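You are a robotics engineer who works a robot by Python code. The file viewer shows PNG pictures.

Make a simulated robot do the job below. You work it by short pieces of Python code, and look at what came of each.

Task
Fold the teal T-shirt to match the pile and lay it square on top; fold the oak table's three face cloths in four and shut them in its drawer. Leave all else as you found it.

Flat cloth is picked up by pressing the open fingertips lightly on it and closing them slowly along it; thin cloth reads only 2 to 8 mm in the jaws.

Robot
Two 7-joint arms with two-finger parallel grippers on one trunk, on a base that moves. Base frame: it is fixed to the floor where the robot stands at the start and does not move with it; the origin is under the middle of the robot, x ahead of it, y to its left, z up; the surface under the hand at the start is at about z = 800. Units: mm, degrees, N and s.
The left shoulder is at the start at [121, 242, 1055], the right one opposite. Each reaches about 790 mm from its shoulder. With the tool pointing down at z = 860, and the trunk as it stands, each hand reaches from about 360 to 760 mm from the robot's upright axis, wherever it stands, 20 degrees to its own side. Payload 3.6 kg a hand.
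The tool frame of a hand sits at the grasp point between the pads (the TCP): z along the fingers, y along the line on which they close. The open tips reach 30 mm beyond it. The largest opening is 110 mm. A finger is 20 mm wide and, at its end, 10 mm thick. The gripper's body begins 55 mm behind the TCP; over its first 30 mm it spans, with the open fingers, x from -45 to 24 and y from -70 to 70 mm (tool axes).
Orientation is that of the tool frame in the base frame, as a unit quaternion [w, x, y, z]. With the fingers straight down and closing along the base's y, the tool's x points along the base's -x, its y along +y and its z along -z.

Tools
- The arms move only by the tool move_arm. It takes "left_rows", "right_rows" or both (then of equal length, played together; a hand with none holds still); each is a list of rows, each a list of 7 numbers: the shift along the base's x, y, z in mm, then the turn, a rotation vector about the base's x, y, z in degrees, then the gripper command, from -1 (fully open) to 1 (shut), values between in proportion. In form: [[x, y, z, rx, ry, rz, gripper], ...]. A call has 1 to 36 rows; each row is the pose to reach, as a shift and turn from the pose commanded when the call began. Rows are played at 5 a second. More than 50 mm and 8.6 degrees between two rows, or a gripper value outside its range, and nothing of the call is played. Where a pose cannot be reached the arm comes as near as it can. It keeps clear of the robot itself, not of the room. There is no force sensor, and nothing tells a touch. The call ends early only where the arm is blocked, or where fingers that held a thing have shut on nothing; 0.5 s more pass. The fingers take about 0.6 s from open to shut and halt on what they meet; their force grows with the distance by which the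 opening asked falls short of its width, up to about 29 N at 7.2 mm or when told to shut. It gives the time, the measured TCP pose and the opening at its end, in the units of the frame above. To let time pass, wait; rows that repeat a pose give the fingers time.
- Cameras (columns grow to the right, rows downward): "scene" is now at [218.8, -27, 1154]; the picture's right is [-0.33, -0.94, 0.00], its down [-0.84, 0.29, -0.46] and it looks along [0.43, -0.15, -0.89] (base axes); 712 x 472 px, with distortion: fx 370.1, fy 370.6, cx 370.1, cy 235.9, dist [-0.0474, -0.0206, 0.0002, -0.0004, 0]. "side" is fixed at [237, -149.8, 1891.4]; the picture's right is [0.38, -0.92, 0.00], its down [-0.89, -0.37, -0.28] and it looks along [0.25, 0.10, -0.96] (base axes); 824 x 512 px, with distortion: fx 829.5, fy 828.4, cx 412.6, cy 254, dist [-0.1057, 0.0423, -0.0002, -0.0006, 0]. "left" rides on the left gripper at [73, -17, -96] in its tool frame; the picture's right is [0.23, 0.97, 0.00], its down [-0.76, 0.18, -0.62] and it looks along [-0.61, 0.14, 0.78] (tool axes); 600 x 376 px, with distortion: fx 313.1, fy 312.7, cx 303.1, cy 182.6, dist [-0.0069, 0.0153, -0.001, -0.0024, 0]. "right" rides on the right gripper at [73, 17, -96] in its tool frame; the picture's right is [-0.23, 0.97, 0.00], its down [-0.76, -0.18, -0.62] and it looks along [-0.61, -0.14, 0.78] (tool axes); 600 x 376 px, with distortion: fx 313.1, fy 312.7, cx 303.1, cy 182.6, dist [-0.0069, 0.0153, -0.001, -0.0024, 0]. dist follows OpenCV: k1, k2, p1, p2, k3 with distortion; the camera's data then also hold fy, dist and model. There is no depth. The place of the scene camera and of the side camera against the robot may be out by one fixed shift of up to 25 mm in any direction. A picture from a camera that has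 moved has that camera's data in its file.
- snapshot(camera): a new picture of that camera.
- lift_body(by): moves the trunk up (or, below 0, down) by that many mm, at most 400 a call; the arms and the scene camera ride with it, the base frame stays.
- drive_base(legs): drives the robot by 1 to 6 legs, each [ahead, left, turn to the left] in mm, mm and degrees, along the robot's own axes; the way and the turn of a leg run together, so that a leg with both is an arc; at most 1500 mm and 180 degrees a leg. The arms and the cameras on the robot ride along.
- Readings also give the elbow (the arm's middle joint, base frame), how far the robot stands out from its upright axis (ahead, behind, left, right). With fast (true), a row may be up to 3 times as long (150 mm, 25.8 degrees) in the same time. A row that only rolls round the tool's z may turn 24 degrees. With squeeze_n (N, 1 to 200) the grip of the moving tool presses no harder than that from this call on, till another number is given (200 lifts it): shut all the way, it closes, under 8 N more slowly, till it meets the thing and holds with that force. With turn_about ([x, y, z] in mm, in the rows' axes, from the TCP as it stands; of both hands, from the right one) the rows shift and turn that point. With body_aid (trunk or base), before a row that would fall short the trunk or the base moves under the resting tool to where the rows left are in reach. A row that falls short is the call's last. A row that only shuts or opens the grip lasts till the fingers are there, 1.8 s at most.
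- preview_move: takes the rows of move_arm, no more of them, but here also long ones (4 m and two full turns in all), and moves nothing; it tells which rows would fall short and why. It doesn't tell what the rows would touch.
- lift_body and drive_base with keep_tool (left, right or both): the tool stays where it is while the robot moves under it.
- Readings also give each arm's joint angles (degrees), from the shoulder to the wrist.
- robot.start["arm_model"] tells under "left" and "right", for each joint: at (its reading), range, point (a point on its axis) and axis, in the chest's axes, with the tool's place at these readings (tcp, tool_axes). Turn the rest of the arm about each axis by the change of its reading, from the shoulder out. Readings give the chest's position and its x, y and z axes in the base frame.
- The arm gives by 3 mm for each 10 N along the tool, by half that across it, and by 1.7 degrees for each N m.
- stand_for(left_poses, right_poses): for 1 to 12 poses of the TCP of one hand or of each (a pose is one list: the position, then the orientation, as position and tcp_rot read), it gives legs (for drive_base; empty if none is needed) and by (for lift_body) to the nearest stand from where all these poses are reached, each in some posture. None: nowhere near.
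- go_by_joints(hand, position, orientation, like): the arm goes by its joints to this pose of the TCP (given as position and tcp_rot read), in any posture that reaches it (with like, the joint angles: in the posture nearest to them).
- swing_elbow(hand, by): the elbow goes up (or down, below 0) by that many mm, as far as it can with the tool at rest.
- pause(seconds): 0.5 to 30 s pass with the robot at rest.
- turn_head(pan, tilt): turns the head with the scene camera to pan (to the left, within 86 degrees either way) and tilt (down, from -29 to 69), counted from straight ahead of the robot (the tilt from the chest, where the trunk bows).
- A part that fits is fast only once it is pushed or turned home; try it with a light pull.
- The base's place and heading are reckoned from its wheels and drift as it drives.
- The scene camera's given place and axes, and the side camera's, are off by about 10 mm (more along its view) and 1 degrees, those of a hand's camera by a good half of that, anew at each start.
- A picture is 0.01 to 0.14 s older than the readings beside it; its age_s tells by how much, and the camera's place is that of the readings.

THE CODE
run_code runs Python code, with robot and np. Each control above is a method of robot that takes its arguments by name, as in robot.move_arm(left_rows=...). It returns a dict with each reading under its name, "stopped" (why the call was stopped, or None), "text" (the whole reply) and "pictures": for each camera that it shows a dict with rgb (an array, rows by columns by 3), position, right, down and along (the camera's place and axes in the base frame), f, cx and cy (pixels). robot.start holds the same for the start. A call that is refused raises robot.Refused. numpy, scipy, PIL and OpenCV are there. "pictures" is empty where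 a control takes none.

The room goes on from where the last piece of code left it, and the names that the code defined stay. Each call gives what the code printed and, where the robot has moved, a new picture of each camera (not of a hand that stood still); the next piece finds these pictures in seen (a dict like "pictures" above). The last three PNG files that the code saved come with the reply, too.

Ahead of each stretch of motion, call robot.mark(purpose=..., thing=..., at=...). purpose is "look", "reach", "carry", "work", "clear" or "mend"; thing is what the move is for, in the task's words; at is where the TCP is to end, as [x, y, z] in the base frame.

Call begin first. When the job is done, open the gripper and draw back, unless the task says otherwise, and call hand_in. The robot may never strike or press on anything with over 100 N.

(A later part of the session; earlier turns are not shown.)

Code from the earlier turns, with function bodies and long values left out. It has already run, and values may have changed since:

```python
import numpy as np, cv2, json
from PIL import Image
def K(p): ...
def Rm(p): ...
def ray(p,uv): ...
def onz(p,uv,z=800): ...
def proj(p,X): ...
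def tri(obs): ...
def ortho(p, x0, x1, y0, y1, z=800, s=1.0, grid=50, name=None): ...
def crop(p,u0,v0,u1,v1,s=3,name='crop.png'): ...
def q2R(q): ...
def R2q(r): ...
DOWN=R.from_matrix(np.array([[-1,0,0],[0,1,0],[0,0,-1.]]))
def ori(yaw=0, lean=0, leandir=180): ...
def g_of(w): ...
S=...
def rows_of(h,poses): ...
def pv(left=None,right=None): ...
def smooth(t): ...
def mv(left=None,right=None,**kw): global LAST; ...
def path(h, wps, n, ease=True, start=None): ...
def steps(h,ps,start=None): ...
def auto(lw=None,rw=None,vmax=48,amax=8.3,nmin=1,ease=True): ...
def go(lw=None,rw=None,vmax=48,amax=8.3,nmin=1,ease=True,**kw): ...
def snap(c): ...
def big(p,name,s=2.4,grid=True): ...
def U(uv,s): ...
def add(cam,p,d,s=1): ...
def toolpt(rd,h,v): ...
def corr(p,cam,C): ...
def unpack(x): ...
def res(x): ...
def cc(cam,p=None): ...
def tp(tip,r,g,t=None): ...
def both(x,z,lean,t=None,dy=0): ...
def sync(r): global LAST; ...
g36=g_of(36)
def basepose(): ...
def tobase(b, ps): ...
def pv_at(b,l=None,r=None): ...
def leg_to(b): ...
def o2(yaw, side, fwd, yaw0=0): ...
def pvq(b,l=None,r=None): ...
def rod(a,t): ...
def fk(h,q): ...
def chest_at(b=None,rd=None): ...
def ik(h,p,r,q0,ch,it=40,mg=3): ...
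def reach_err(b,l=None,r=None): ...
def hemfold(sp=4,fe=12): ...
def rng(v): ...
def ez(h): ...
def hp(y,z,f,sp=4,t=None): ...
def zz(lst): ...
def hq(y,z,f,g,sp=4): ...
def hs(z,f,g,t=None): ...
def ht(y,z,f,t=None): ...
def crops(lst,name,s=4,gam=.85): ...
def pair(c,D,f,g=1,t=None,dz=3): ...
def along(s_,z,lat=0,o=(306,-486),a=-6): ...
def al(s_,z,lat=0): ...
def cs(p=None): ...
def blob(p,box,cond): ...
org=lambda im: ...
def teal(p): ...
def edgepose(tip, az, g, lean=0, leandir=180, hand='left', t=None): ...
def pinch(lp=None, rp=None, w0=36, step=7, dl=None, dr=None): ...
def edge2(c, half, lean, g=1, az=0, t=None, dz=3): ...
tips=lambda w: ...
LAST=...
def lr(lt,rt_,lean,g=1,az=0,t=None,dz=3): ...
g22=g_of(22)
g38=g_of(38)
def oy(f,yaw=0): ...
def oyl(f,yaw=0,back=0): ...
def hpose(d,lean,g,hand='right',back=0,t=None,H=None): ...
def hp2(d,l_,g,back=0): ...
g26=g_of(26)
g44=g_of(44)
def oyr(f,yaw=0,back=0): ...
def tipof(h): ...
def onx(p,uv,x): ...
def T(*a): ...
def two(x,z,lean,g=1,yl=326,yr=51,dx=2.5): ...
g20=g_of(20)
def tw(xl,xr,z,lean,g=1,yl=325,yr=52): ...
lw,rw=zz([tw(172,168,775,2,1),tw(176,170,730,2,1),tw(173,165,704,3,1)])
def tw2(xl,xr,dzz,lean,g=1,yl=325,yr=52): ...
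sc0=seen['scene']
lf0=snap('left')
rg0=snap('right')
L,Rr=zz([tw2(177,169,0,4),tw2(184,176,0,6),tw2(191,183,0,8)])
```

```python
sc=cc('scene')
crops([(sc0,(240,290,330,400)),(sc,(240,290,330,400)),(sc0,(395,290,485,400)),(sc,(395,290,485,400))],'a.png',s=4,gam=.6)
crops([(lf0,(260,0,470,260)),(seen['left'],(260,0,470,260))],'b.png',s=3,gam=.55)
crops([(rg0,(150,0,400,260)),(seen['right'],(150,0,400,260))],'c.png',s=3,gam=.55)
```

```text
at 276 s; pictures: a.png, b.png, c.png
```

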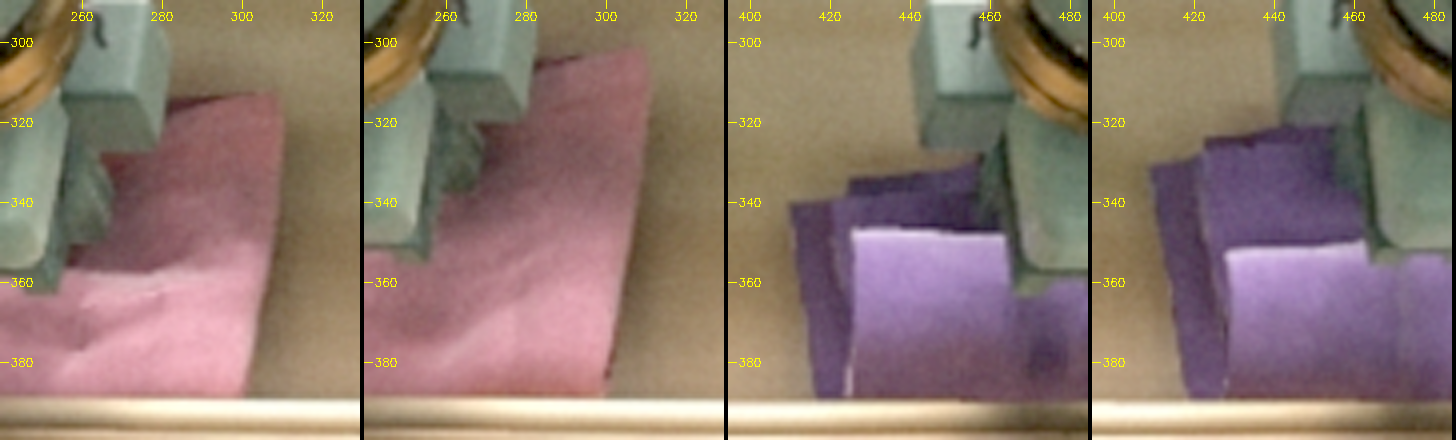

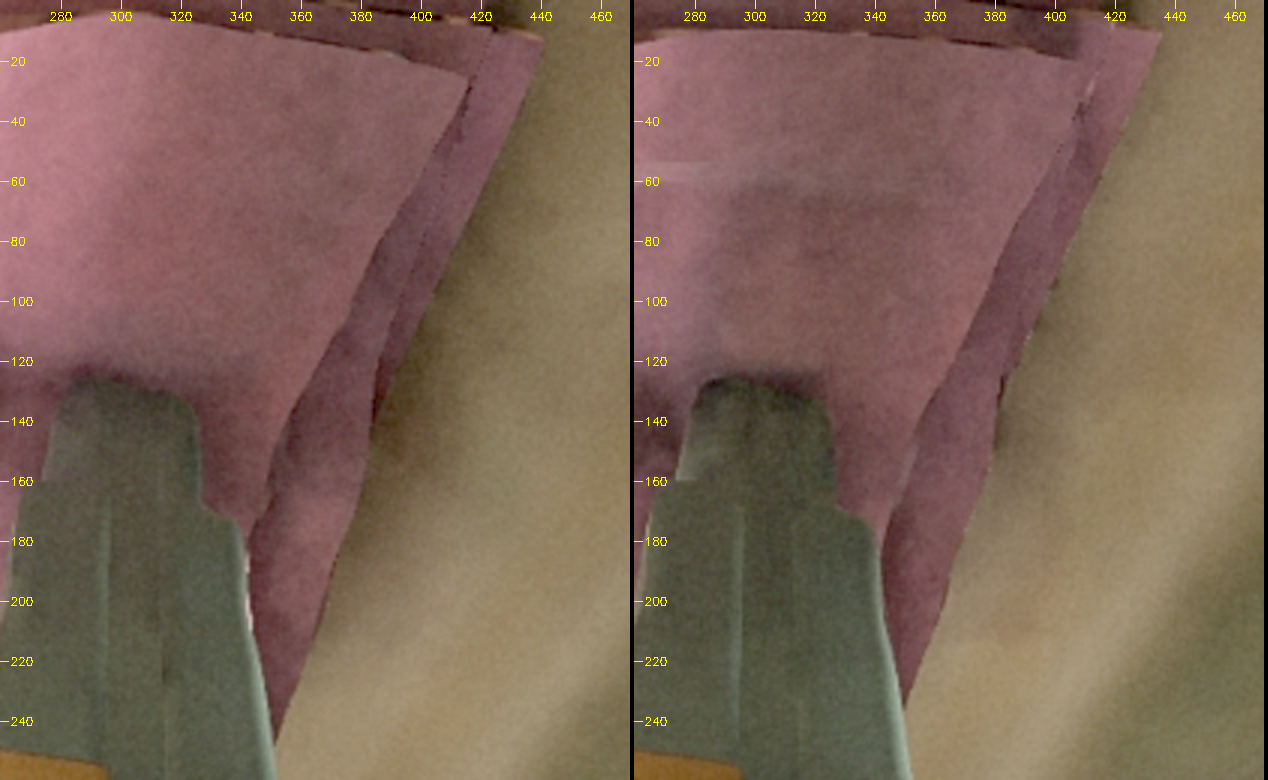

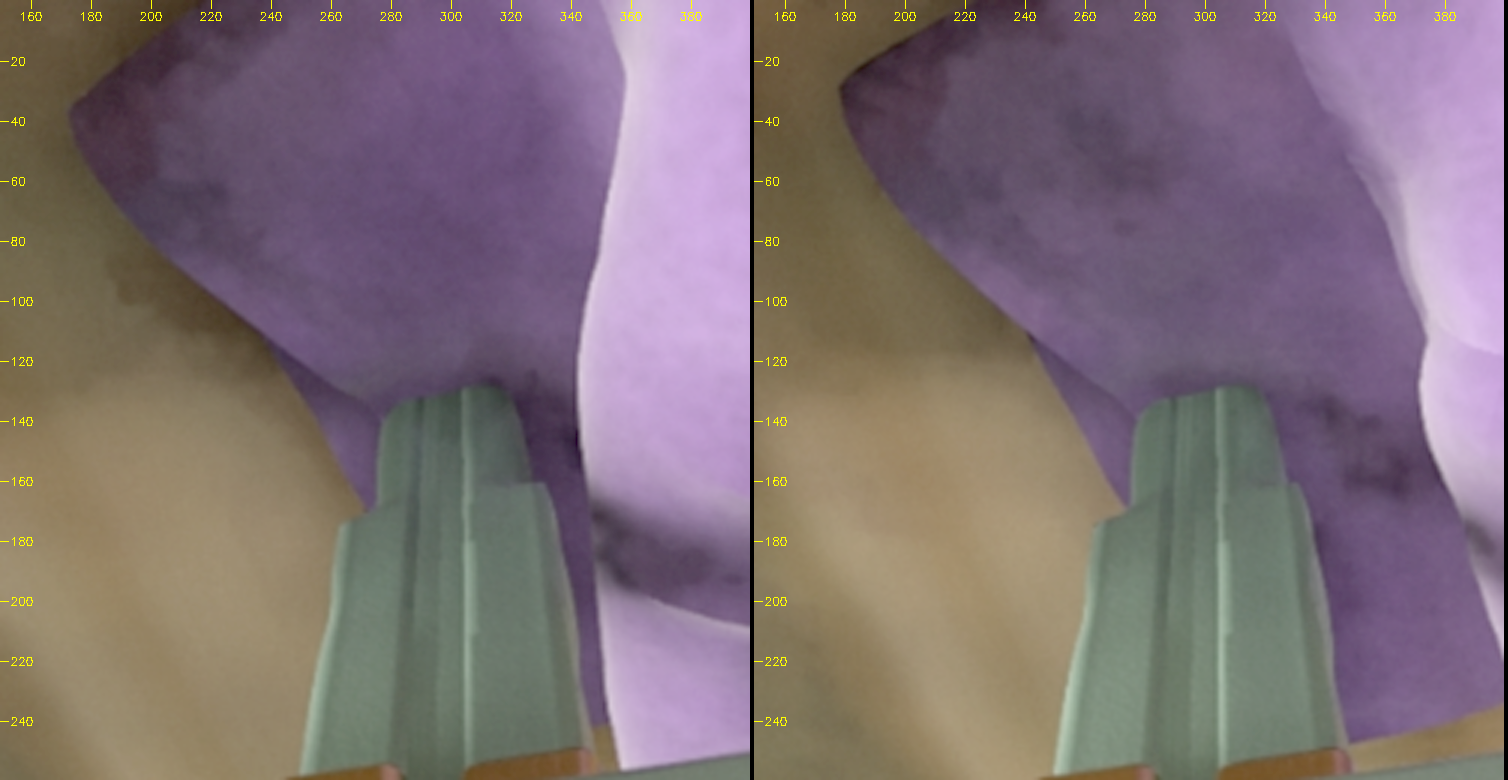

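```python
seq=[tw2(198,193,-.4,11),tw2(207,206,-.6,15.5),tw2(215,219,-.6,20),tw2(221,229,-.6,23),tw2(222,231,2,24),tw2(218,226,18,24),tw2(208,214,50,22),tw2(200,204,88,19,g_of(14)),tw2(200,202,115,16,g_of(24))]
L,Rr=zz(seq)
print(pvq(None,L,Rr))
if pvq(None,L,Rr)=='OK':
    r=mv(L,Rr)
```

```text
OK
left cmd [191.7 325.2 849.1] err [0.5 0.2 0. ] rot err [-0.  -0.   0.1] w 24.1 q [97.8, 43.8, -84.8, 127.7, 104.8, -111.4, 29.7]
right cmd [193.7  52.2 844.1] err [-0.3  0.8 -0.3] rot err [-0.1  0.1  0.1] w 24.1 q [103.5, 36.4, -91.9, 122.5, 103.4, -105.5, 29.5]
t 278.5 stopped None chest [-189.1, 185.1, 1059.0]
at 278 s; pictures: scene, right, left, side
```

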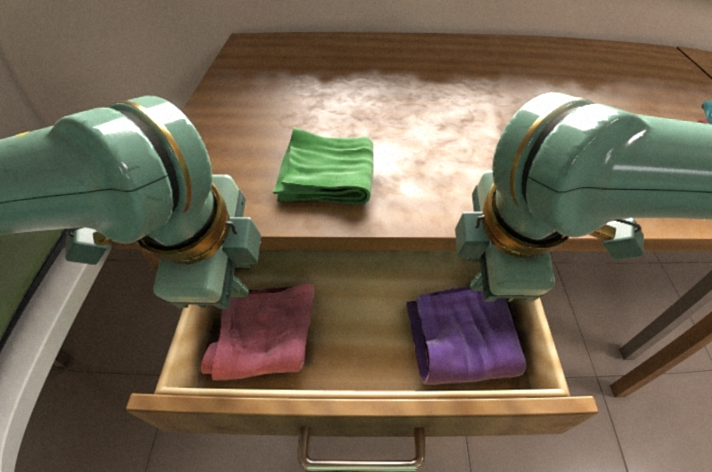

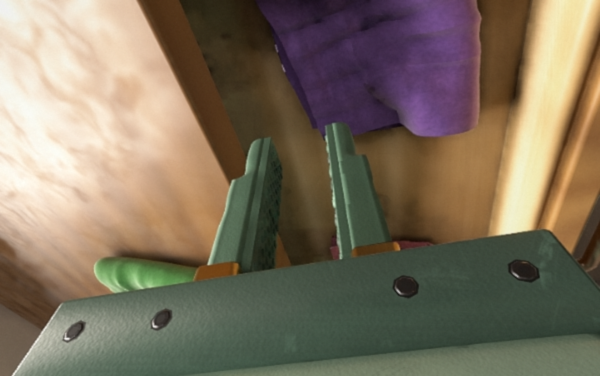

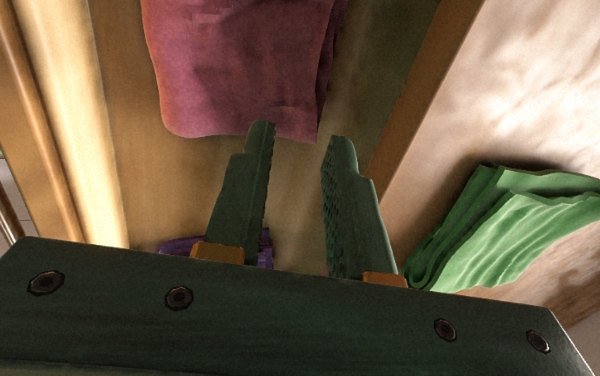

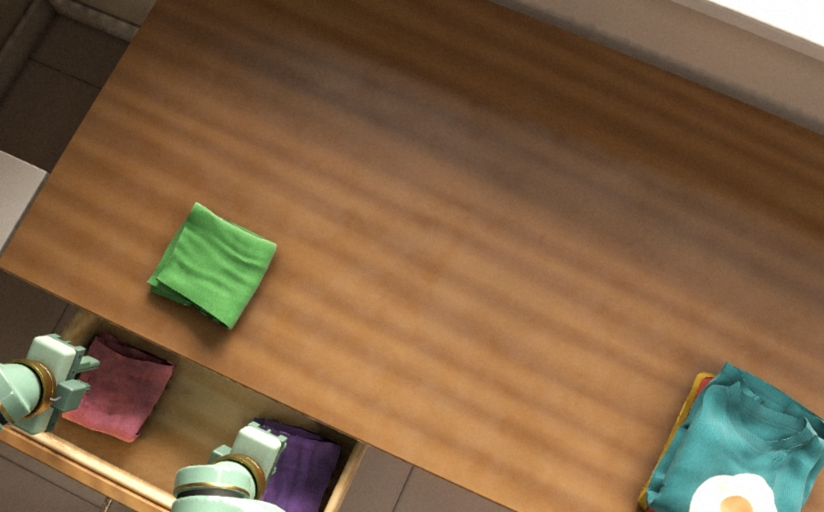

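```python
sc=cc('scene'); sd=cc('side'); lf=cc('left'); rg=cc('right')
a=ortho(sc,300,500,140,340,z=818,s=3); b=ortho(sd,300,500,140,340,z=818,s=3)
Image.fromarray(np.hstack([a,b])).save('a.png')
im=ortho(sc,80,300,-60,430,z=710,s=2.4); Image.fromarray((255*(im/255.)**.7).astype(np.uint8)).save('b.png')
for h,of in(('left',oyl),('right',oyr)):
    for back in(0,4,8):
        z=809.3 if h=='left' else 803.8
        w=[tp([320,230 if h=='left' else 140,880],of(-5,-35,back),g44),tp([400,190,860],of(-10,0,back),g44),tp([402,190,z],of(-10,0,back),g44),tp([402,201,z],of(-10,0,back),1),tp([390,225,930],of(0,0,back),1),tp([310,210,960],of(0,-50,back),1),tp([240,190,900],of(0,-91.5,back),1),tp([242,190,811],ori(0,30,180)*DOWN.inv()*of(0,-91.5,back),1),tp([160,190,717],ori(0,14,180)*DOWN.inv()*of(0,-91.5,back),1)]
        ps=path(h,w,30,False)
        print(h,back,pvq(None,*( (ps,None) if h=='left' else (None,ps))))
```

```text
left 0 left : row 10, 11, 12, 13 (row 10: the arm is stretched; short by 16.0 mm and 6.0 degrees
left 4 left : row 10, 11 (row 10: the arm is stretched; short by 3.0 mm and 1.0 degrees
left 8 OK
right 0 right : row 10, 11, 12, 13, 14, 15, 16, 17, 18 (row 10: the arm is stretched; short by 11.0 mm and 4.0 degrees
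right 4 right : row 12, 13, 14, 15, 16, 17 (row 12: the arm is stretched; short by 22.0 mm and 1.0 degrees
right 8 right : row 13, 14, 15, 16 (row 13: joint 2 at its end (1 is at the shoulder); short by 10.0 mm and 1.0 degrees
at 278 s; pictures: scene, side, a.png, b.png
```

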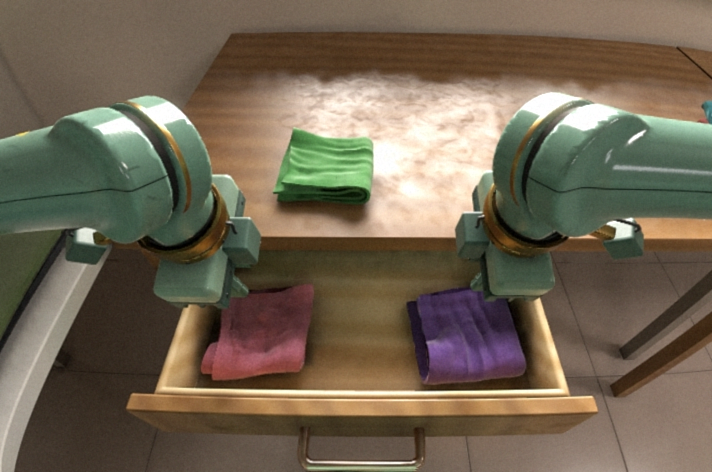

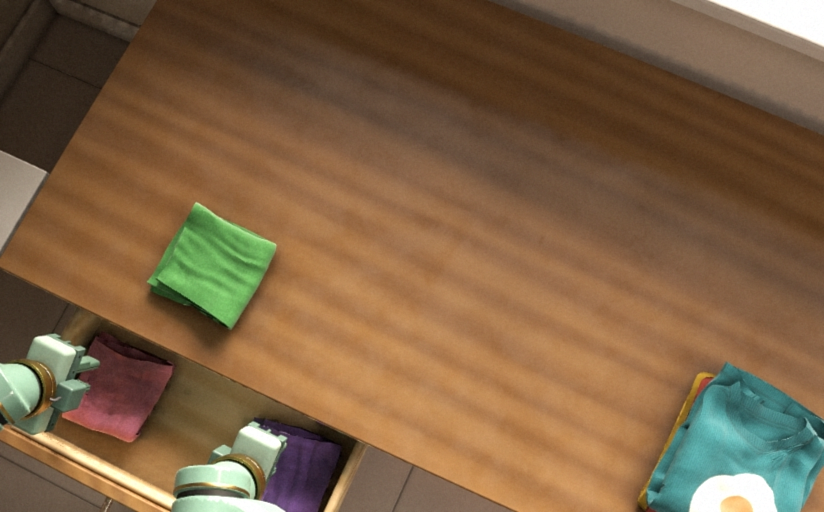

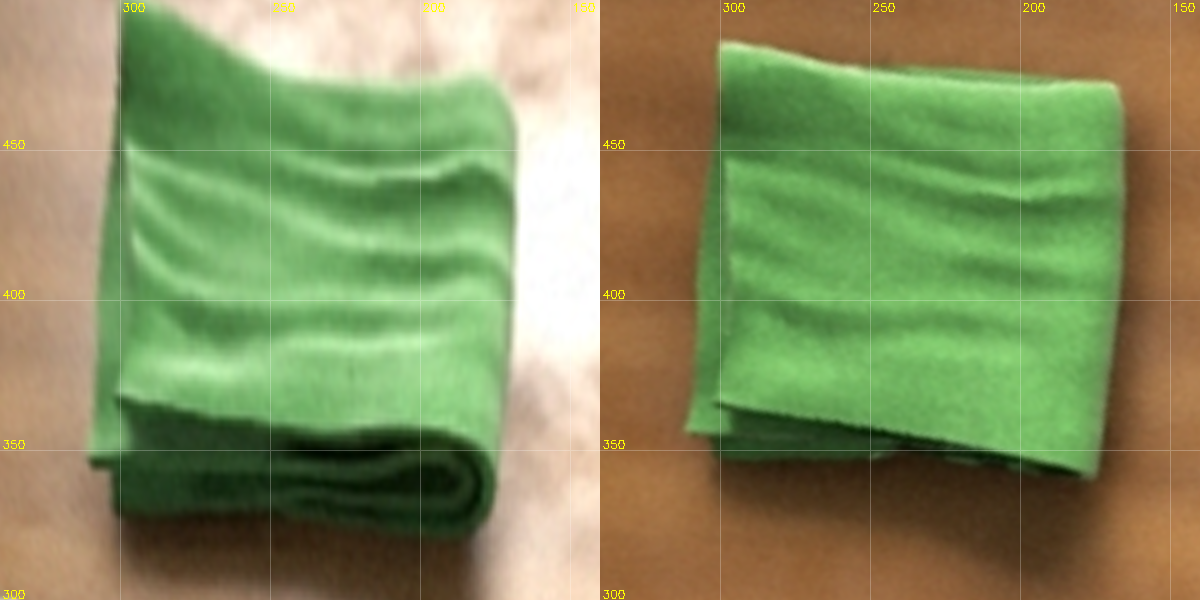

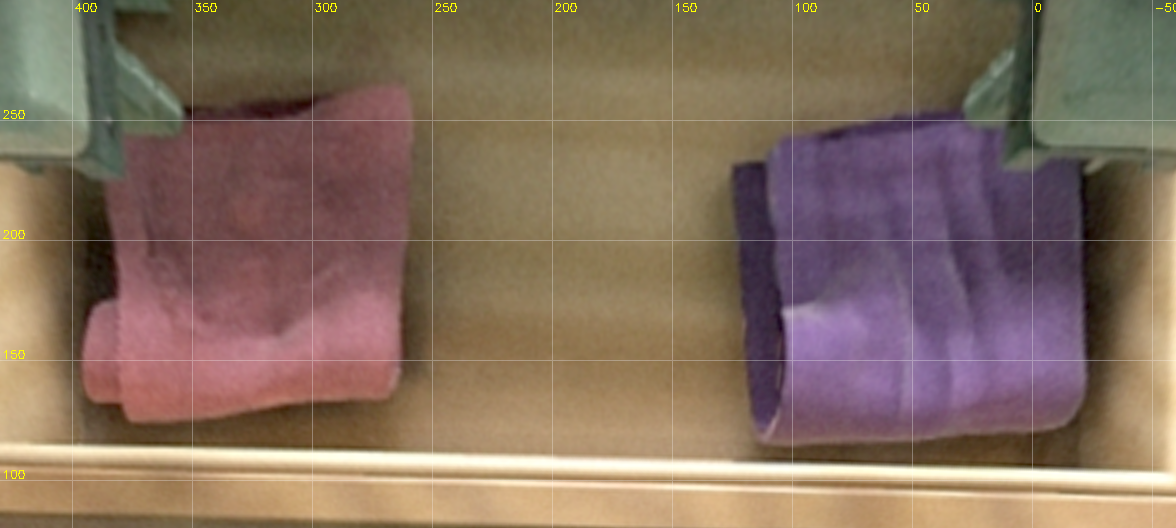

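```python
robot.mark(purpose='reach',thing='green face cloth',at=[398,184,839])
og=oyl(-10,-3,8)
lw=[tp([250,300,872],oyl(-2,-62,10),g36),tp([345,225,885],oyl(-7,-22,9),g44),tp([398,188,852],og,g44)]
L,_=auto(lw,None,vmax=42,amax=8.3)
print(len(L),pvq(None,L))
if pvq(None,L)=='OK':
    r=mv(L)
```

```text
14 OK
left cmd [393.6 183.  881.3] err [-0.3  0.7 -0.1] rot err [-0.2  0.1  0.3] w 44.9 q [109.6, -10.9, -95.5, 30.1, 119.3, -109.4, 76.3]
t 281.8 stopped None chest [-189.2, 185.4, 1059.0]
at 282 s; pictures: scene, left, side
```

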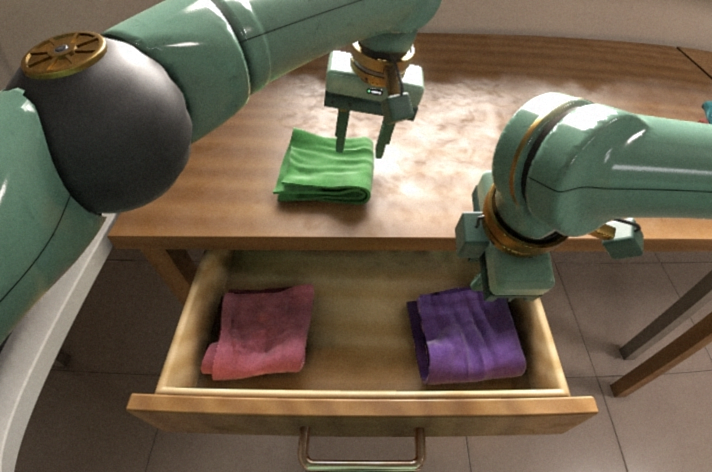

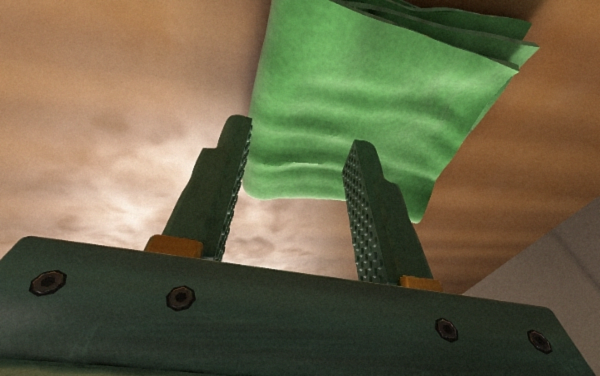

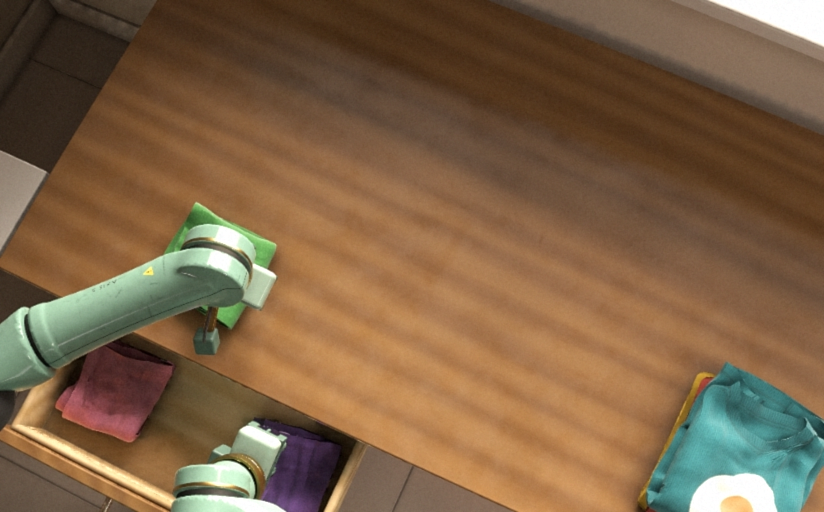

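```python
lf=cc('left')
print(np.round(onz(lf,[(272,0),(262,45),(253,90),(243,180),(258,198)],822),1))
im=ortho(lf,320,490,140,330,z=822,s=4,grid=10,name='a.png')
Rl=q2R(LAST['left_tcp_rot']); p=np.array(LAST['left_position'])
print(p+Rl.apply([0,-22.5,30]),p+Rl.apply([0,22.5,30]))
for b in(8,10):
  w=[tp([401,189,825],oyl(-10,-3,b),g44),tp([402,189,809.8],oyl(-10,-3,b),g44)]
  print(pvq(None,w))
```

```text
[[349.9 170.3 822. ]
 [368.1 168.3 822. ]
 [390.6 166.3 822. ]
 [455.6 165.6 822. ]
 [473.3 176.7 822. ]]
[397.126 166.466 848.115] [398.11  210.805 855.736]
OK
OK
at 282 s; pictures: scene, side, a.png
```

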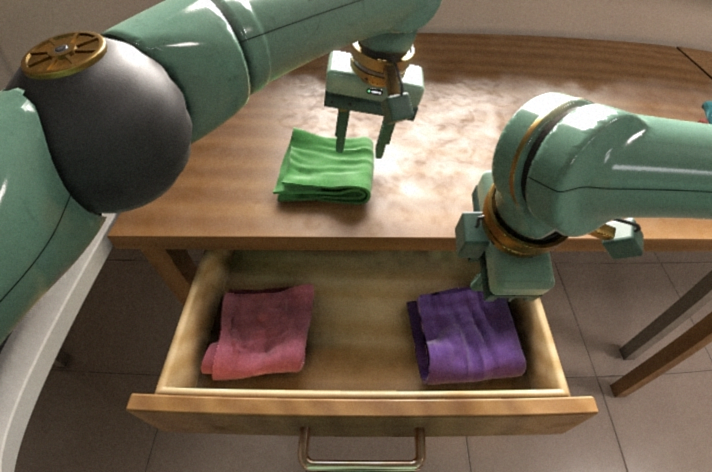

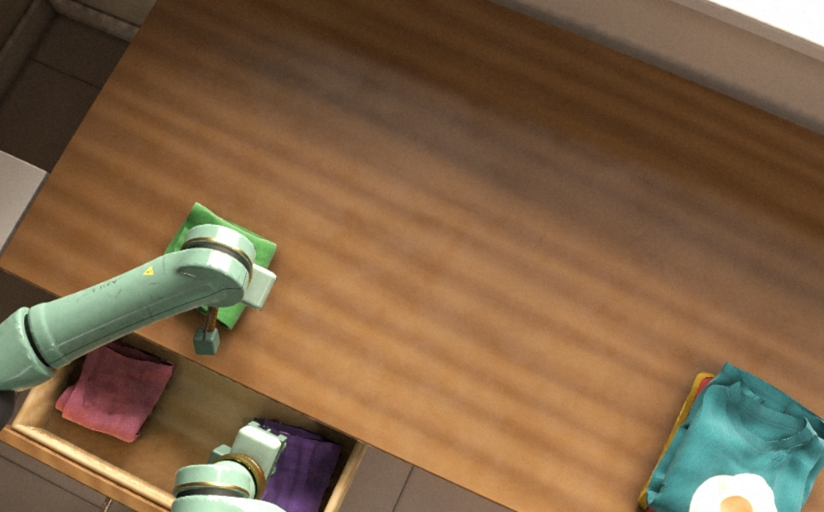

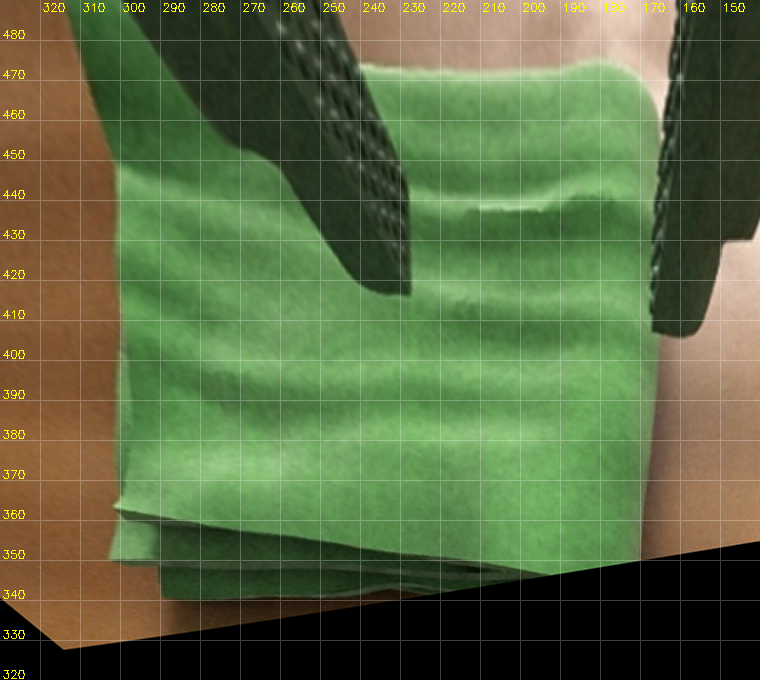

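```python
lw=[tp([401,183.5,832],og,g44),tp([403,183.5,810.3],og,g44)]
L,_=auto(lw,None,vmax=20)
print(len(L),pvq(None,L))
if pvq(None,L)=='OK':
    r=mv(L); print(ez('left'))
```

```text
3 OK
left cmd [398.6 178.5 839.6] err [-0.3  0.1  1.8] rot err [ 0.1 -0.   0.1] w 44.9 q [104.7, -16.7, -96.1, 18.4, 114.3, -103.7, 68.4]
t 282.8 stopped None chest [-190.0, 184.9, 1059.0]
1.8432898502863964
at 283 s; pictures: scene, left, side
```

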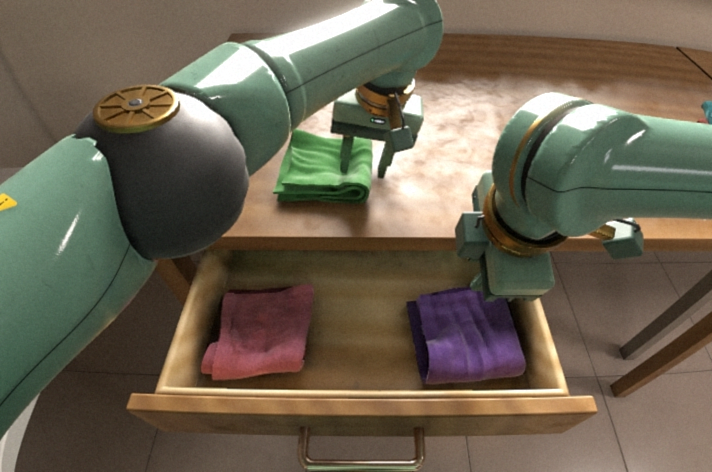

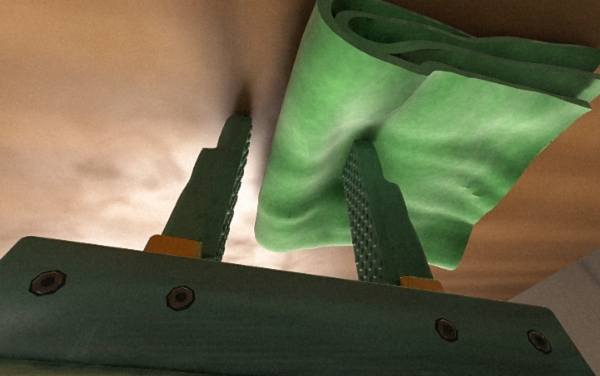

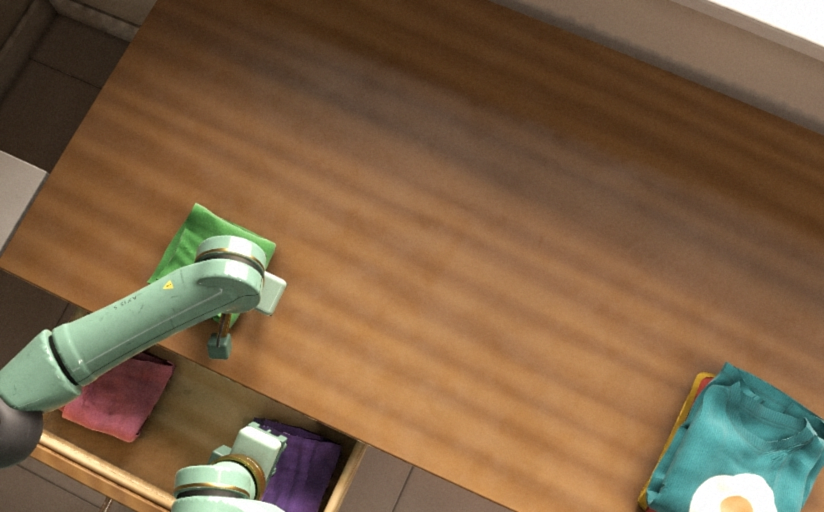

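```python
r=pinch(True,None,44,dl=[0.3,11,.3]); print(ez('left'))
```

```text
left cmd [398.9 189.5 839.9] err [ 0.1 -1.1  3.7] rot err [ 0.2 -0.2  0.1] w 9.5 q [105.4, -12.0, -95.9, 26.5, 114.4, -104.4, 71.9]
t 284.5 stopped None chest [-190.3, 184.7, 1058.9]
3.7432898502864873
at 285 s; pictures: scene, left, side
```

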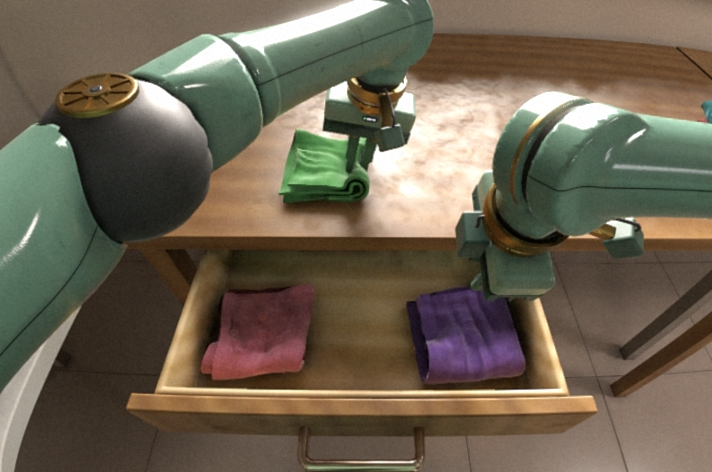

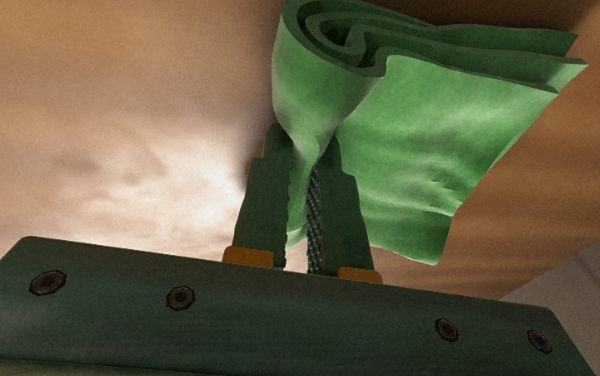

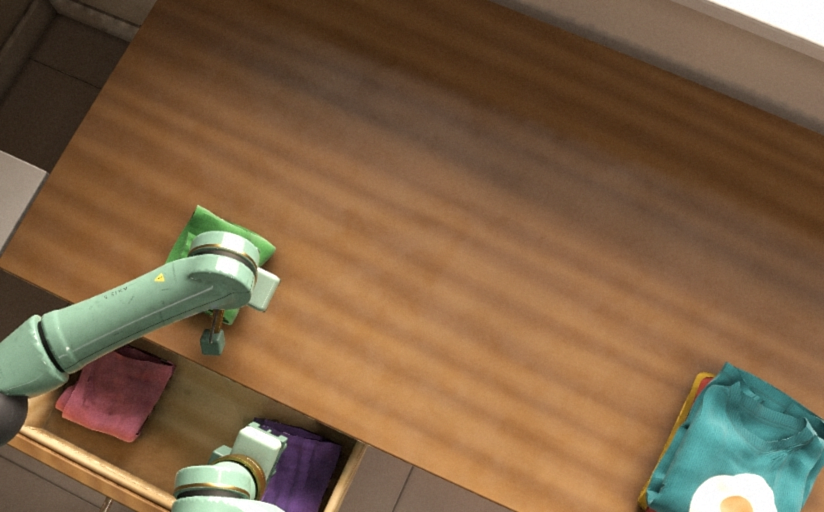

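```python
robot.mark(purpose='carry',thing='green face cloth',at=[160,190,748])
def og2(lean): return ori(0,lean,178.5)*DOWN.inv()*oyl(0,-91.5,8)
tl=tipof('left')
lw=[tp(tl+[-1,12,45],oyl(-7,-3,8),1),tp(tl+[-8,28,105],oyl(-2,-8,8),1),tp([378,222,952],oyl(0,-24,8),1),tp([310,208,962],oyl(0,-56,8),1),tp([243,193,932],oyl(0,-85,8),1),tp([238,191,862],og2(8),1)]
L,_=auto(lw,None,vmax=33,amax=8)
print(len(L),pvq(None,L))
if pvq(None,L)=='OK':
    r=mv(L)
```

```text
19 OK
left cmd [234.  195.3 891.4] err [ 0.2  0.  -0.5] rot err [0.1 0.1 0. ] w 8.8 q [97.7, 20.3, -75.4, 101.9, 115.8, -114.8, 27.0]
t 288.8 stopped None chest [-190.0, 184.9, 1060.2]
at 289 s; pictures: scene, left, side
```

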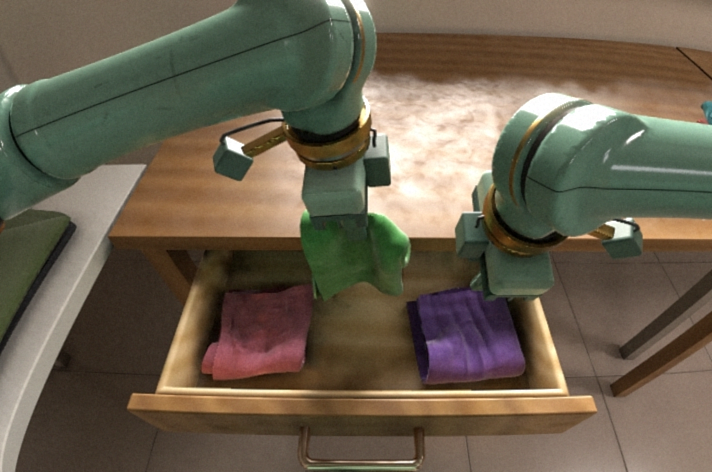

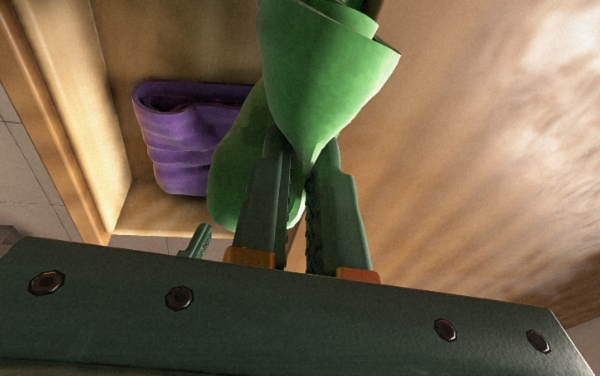

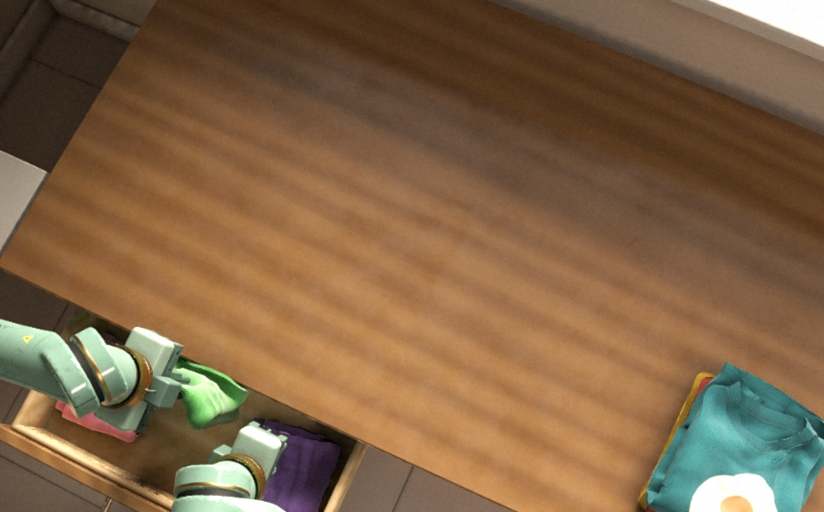

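```python
sc=cc('scene'); sd=cc('side'); lf=cc('left')
crops([(sc,(280,190,430,330)),(sd,(150,330,280,450))],'a.png',s=4.5,gam=.65)
crops([(lf,(110,0,410,260))],'b.png',s=3.5,gam=.6)
for nm,uv in dict(bl=(325,301),bl2=(314,297),br=(402,294),tl=(300,232),tr=(411,245),bm=(364,281)).items():
    print(nm,[np.round(onx(sc,uv,x)) for x in(205,220,235)])
print(np.round(onz(sd,[(195,428),(237,420),(248,392)],780)))
```

```text
bl [array([205., 234., 761.]), array([220., 238., 735.]), array([235., 241., 710.])]
bl2 [array([205., 247., 772.]), array([220., 251., 746.]), array([235., 255., 721.])]
br [array([205., 137., 775.]), array([220., 134., 750.]), array([235., 131., 725.])]
tl [array([205., 247., 896.]), array([220., 251., 879.]), array([235., 255., 862.])]
tr [array([205., 135., 873.]), array([220., 131., 854.]), array([235., 128., 835.])]
bm [array([205., 184., 806.]), array([220., 184., 783.]), array([235., 184., 760.])]
[[203. 173. 780.]
 [235. 124. 780.]
 [275. 126. 780.]]
at 289 s; pictures: a.png, b.png
```

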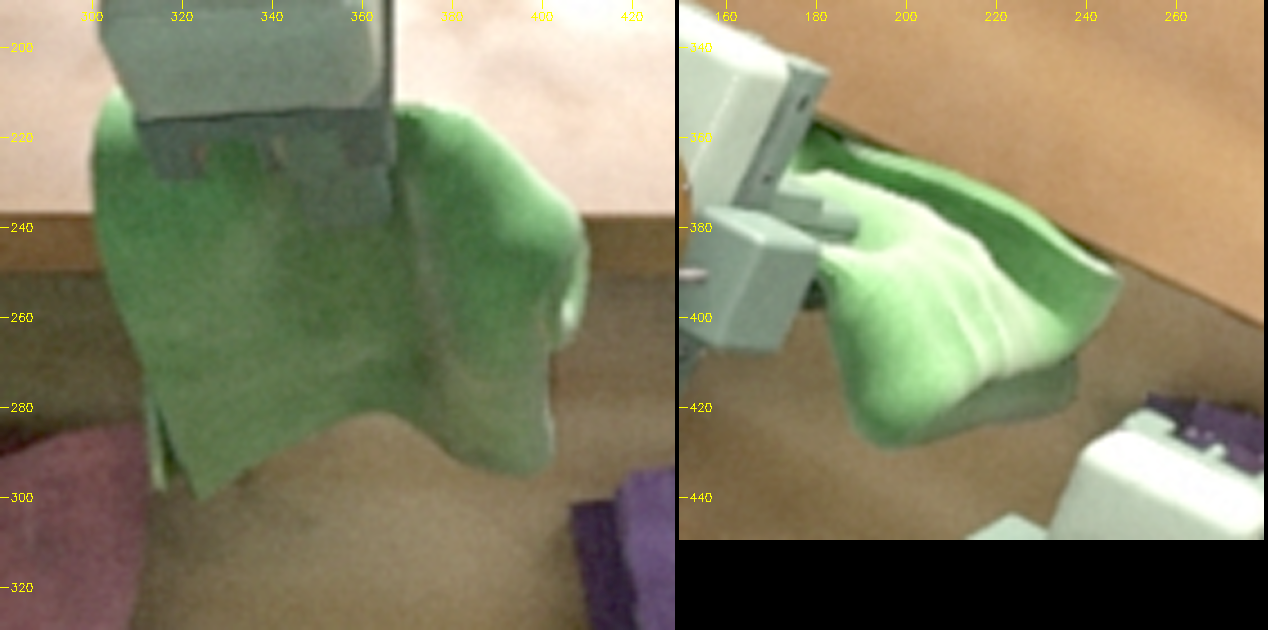

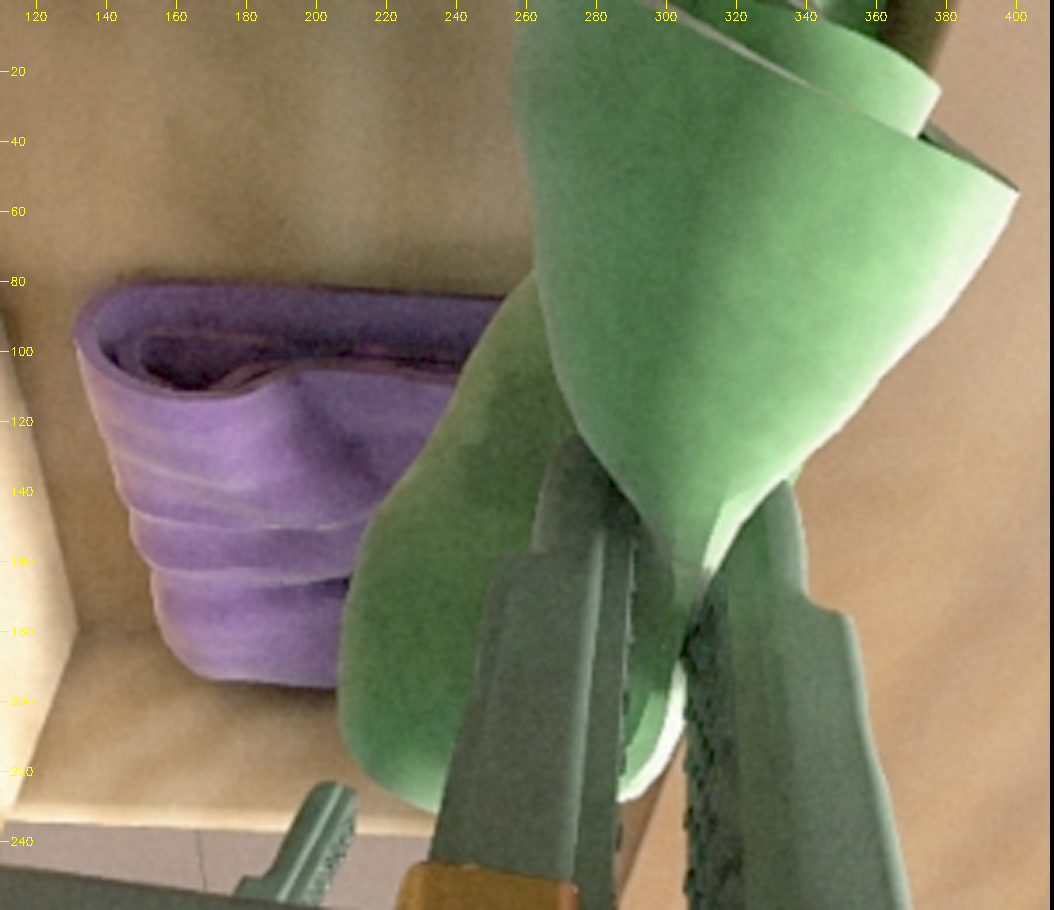

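```python
lw=[tp([x,192,z],og2(l),1) for x,z,l in[(242,836,22),(243,812,32),(212,802,32),(186,783,28),(172,759,21),(166,738,15),(165,722,12)]]
L,_=auto(lw,None,vmax=22,amax=6)
print(len(L),pvq(None,L))
if pvq(None,L)=='OK':
    r=mv(L)
```

```text
19 OK
left cmd [158.9 196.3 751.1] err [-0.2 -0.1 -0.1] rot err [0.1 0.  0.3] w 8.8 q [77.6, 23.0, -83.2, 116.3, 86.6, -108.3, 34.1]
t 293.8 stopped None chest [-189.7, 184.9, 1059.3]
at 294 s; pictures: scene, left, side
```

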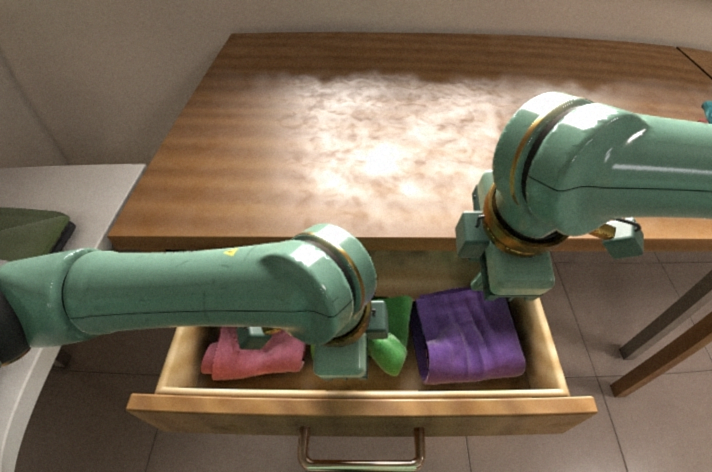

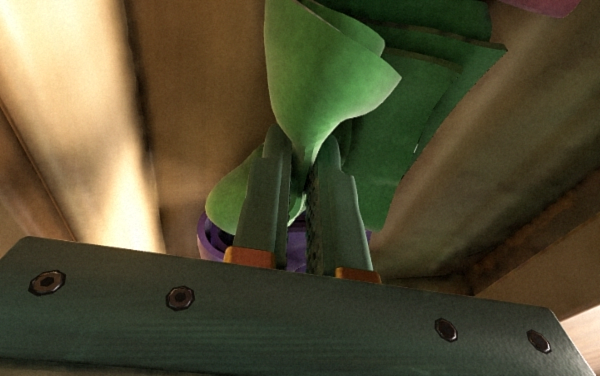

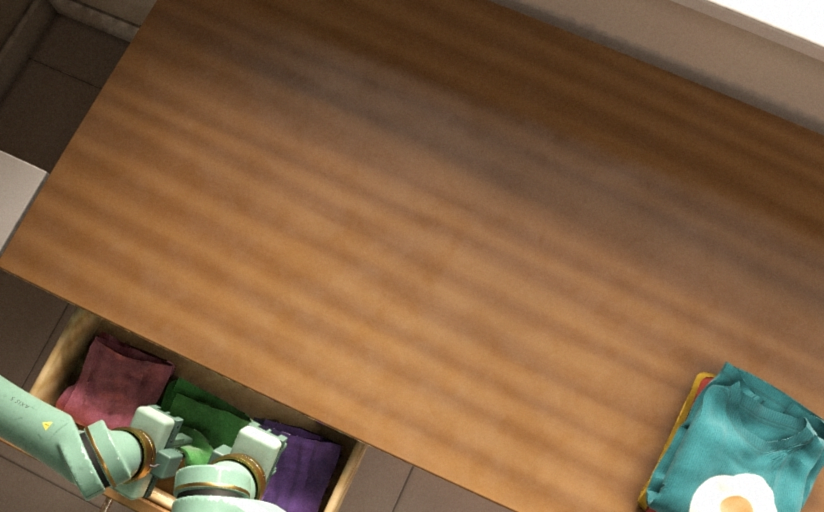

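```python
robot.mark(purpose='clear',thing='green face cloth',at=[175,400,930])
pre=[tp([164,192,722],og2(12),g_of(14)),tp([162,192,724],og2(11),g20),tp([159,192,729],og2(10),g22),tp([154,192,740],og2(9),g22),tp([150,193,760],og2(8),g22)]
st=pre[-1]
tail=path('left',[tp([150,205,805],og2(6),g26),tp([158,290,865],og2(4),g38),tp([175,400,900],ori(-91.5,2,180),g_of(60))],8,False,start=st)
L=pre+tail
print(steps('left',L),pvq(None,L))
if pvq(None,L)=='OK':
    r=mv(L)
```

```text
(np.float64(36.0), np.float64(2.4)) OK
left cmd [174. 400. 930.] err [-0.3  0.2  0.1] rot err [-0.2  0.2  0. ] w 59.8 q [105.1, 54.9, -74.8, 123.4, 140.2, -126.7, 24.3]
t 296.8 stopped None chest [-189.8, 185.0, 1059.3]
at 297 s; pictures: scene, left, side
```

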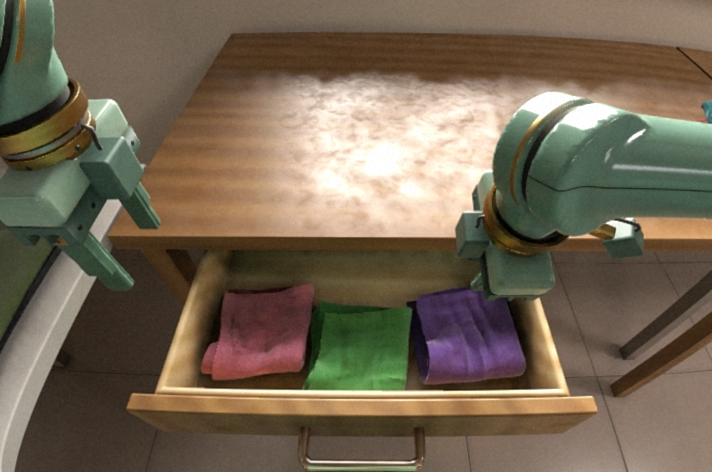

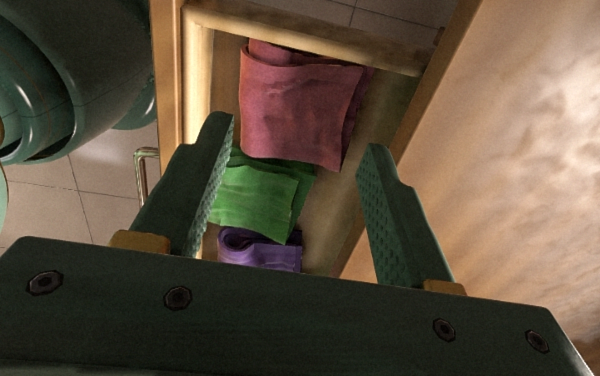

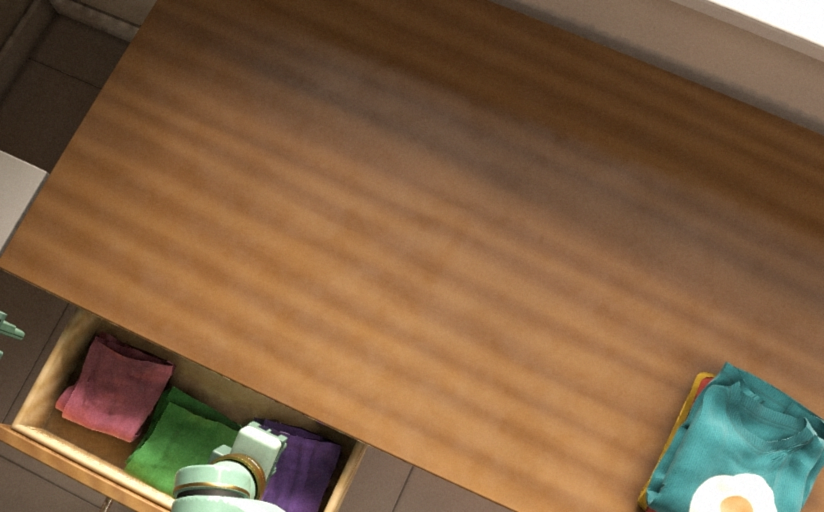

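```python
sc=cc('scene'); sd=cc('side'); lf=cc('left')
a=ortho(sc,80,300,-60,430,z=710,s=2.6); b=ortho(sd,80,300,-60,430,z=710,s=2.6)
im=np.vstack([a,b]); Image.fromarray((255*(im/255.)**.65).astype(np.uint8)).save('a.png')
crops([(lf,(180,20,400,290))],'b.png',s=4,gam=.6)
```

```text
at 297 s; pictures: a.png, b.png
```

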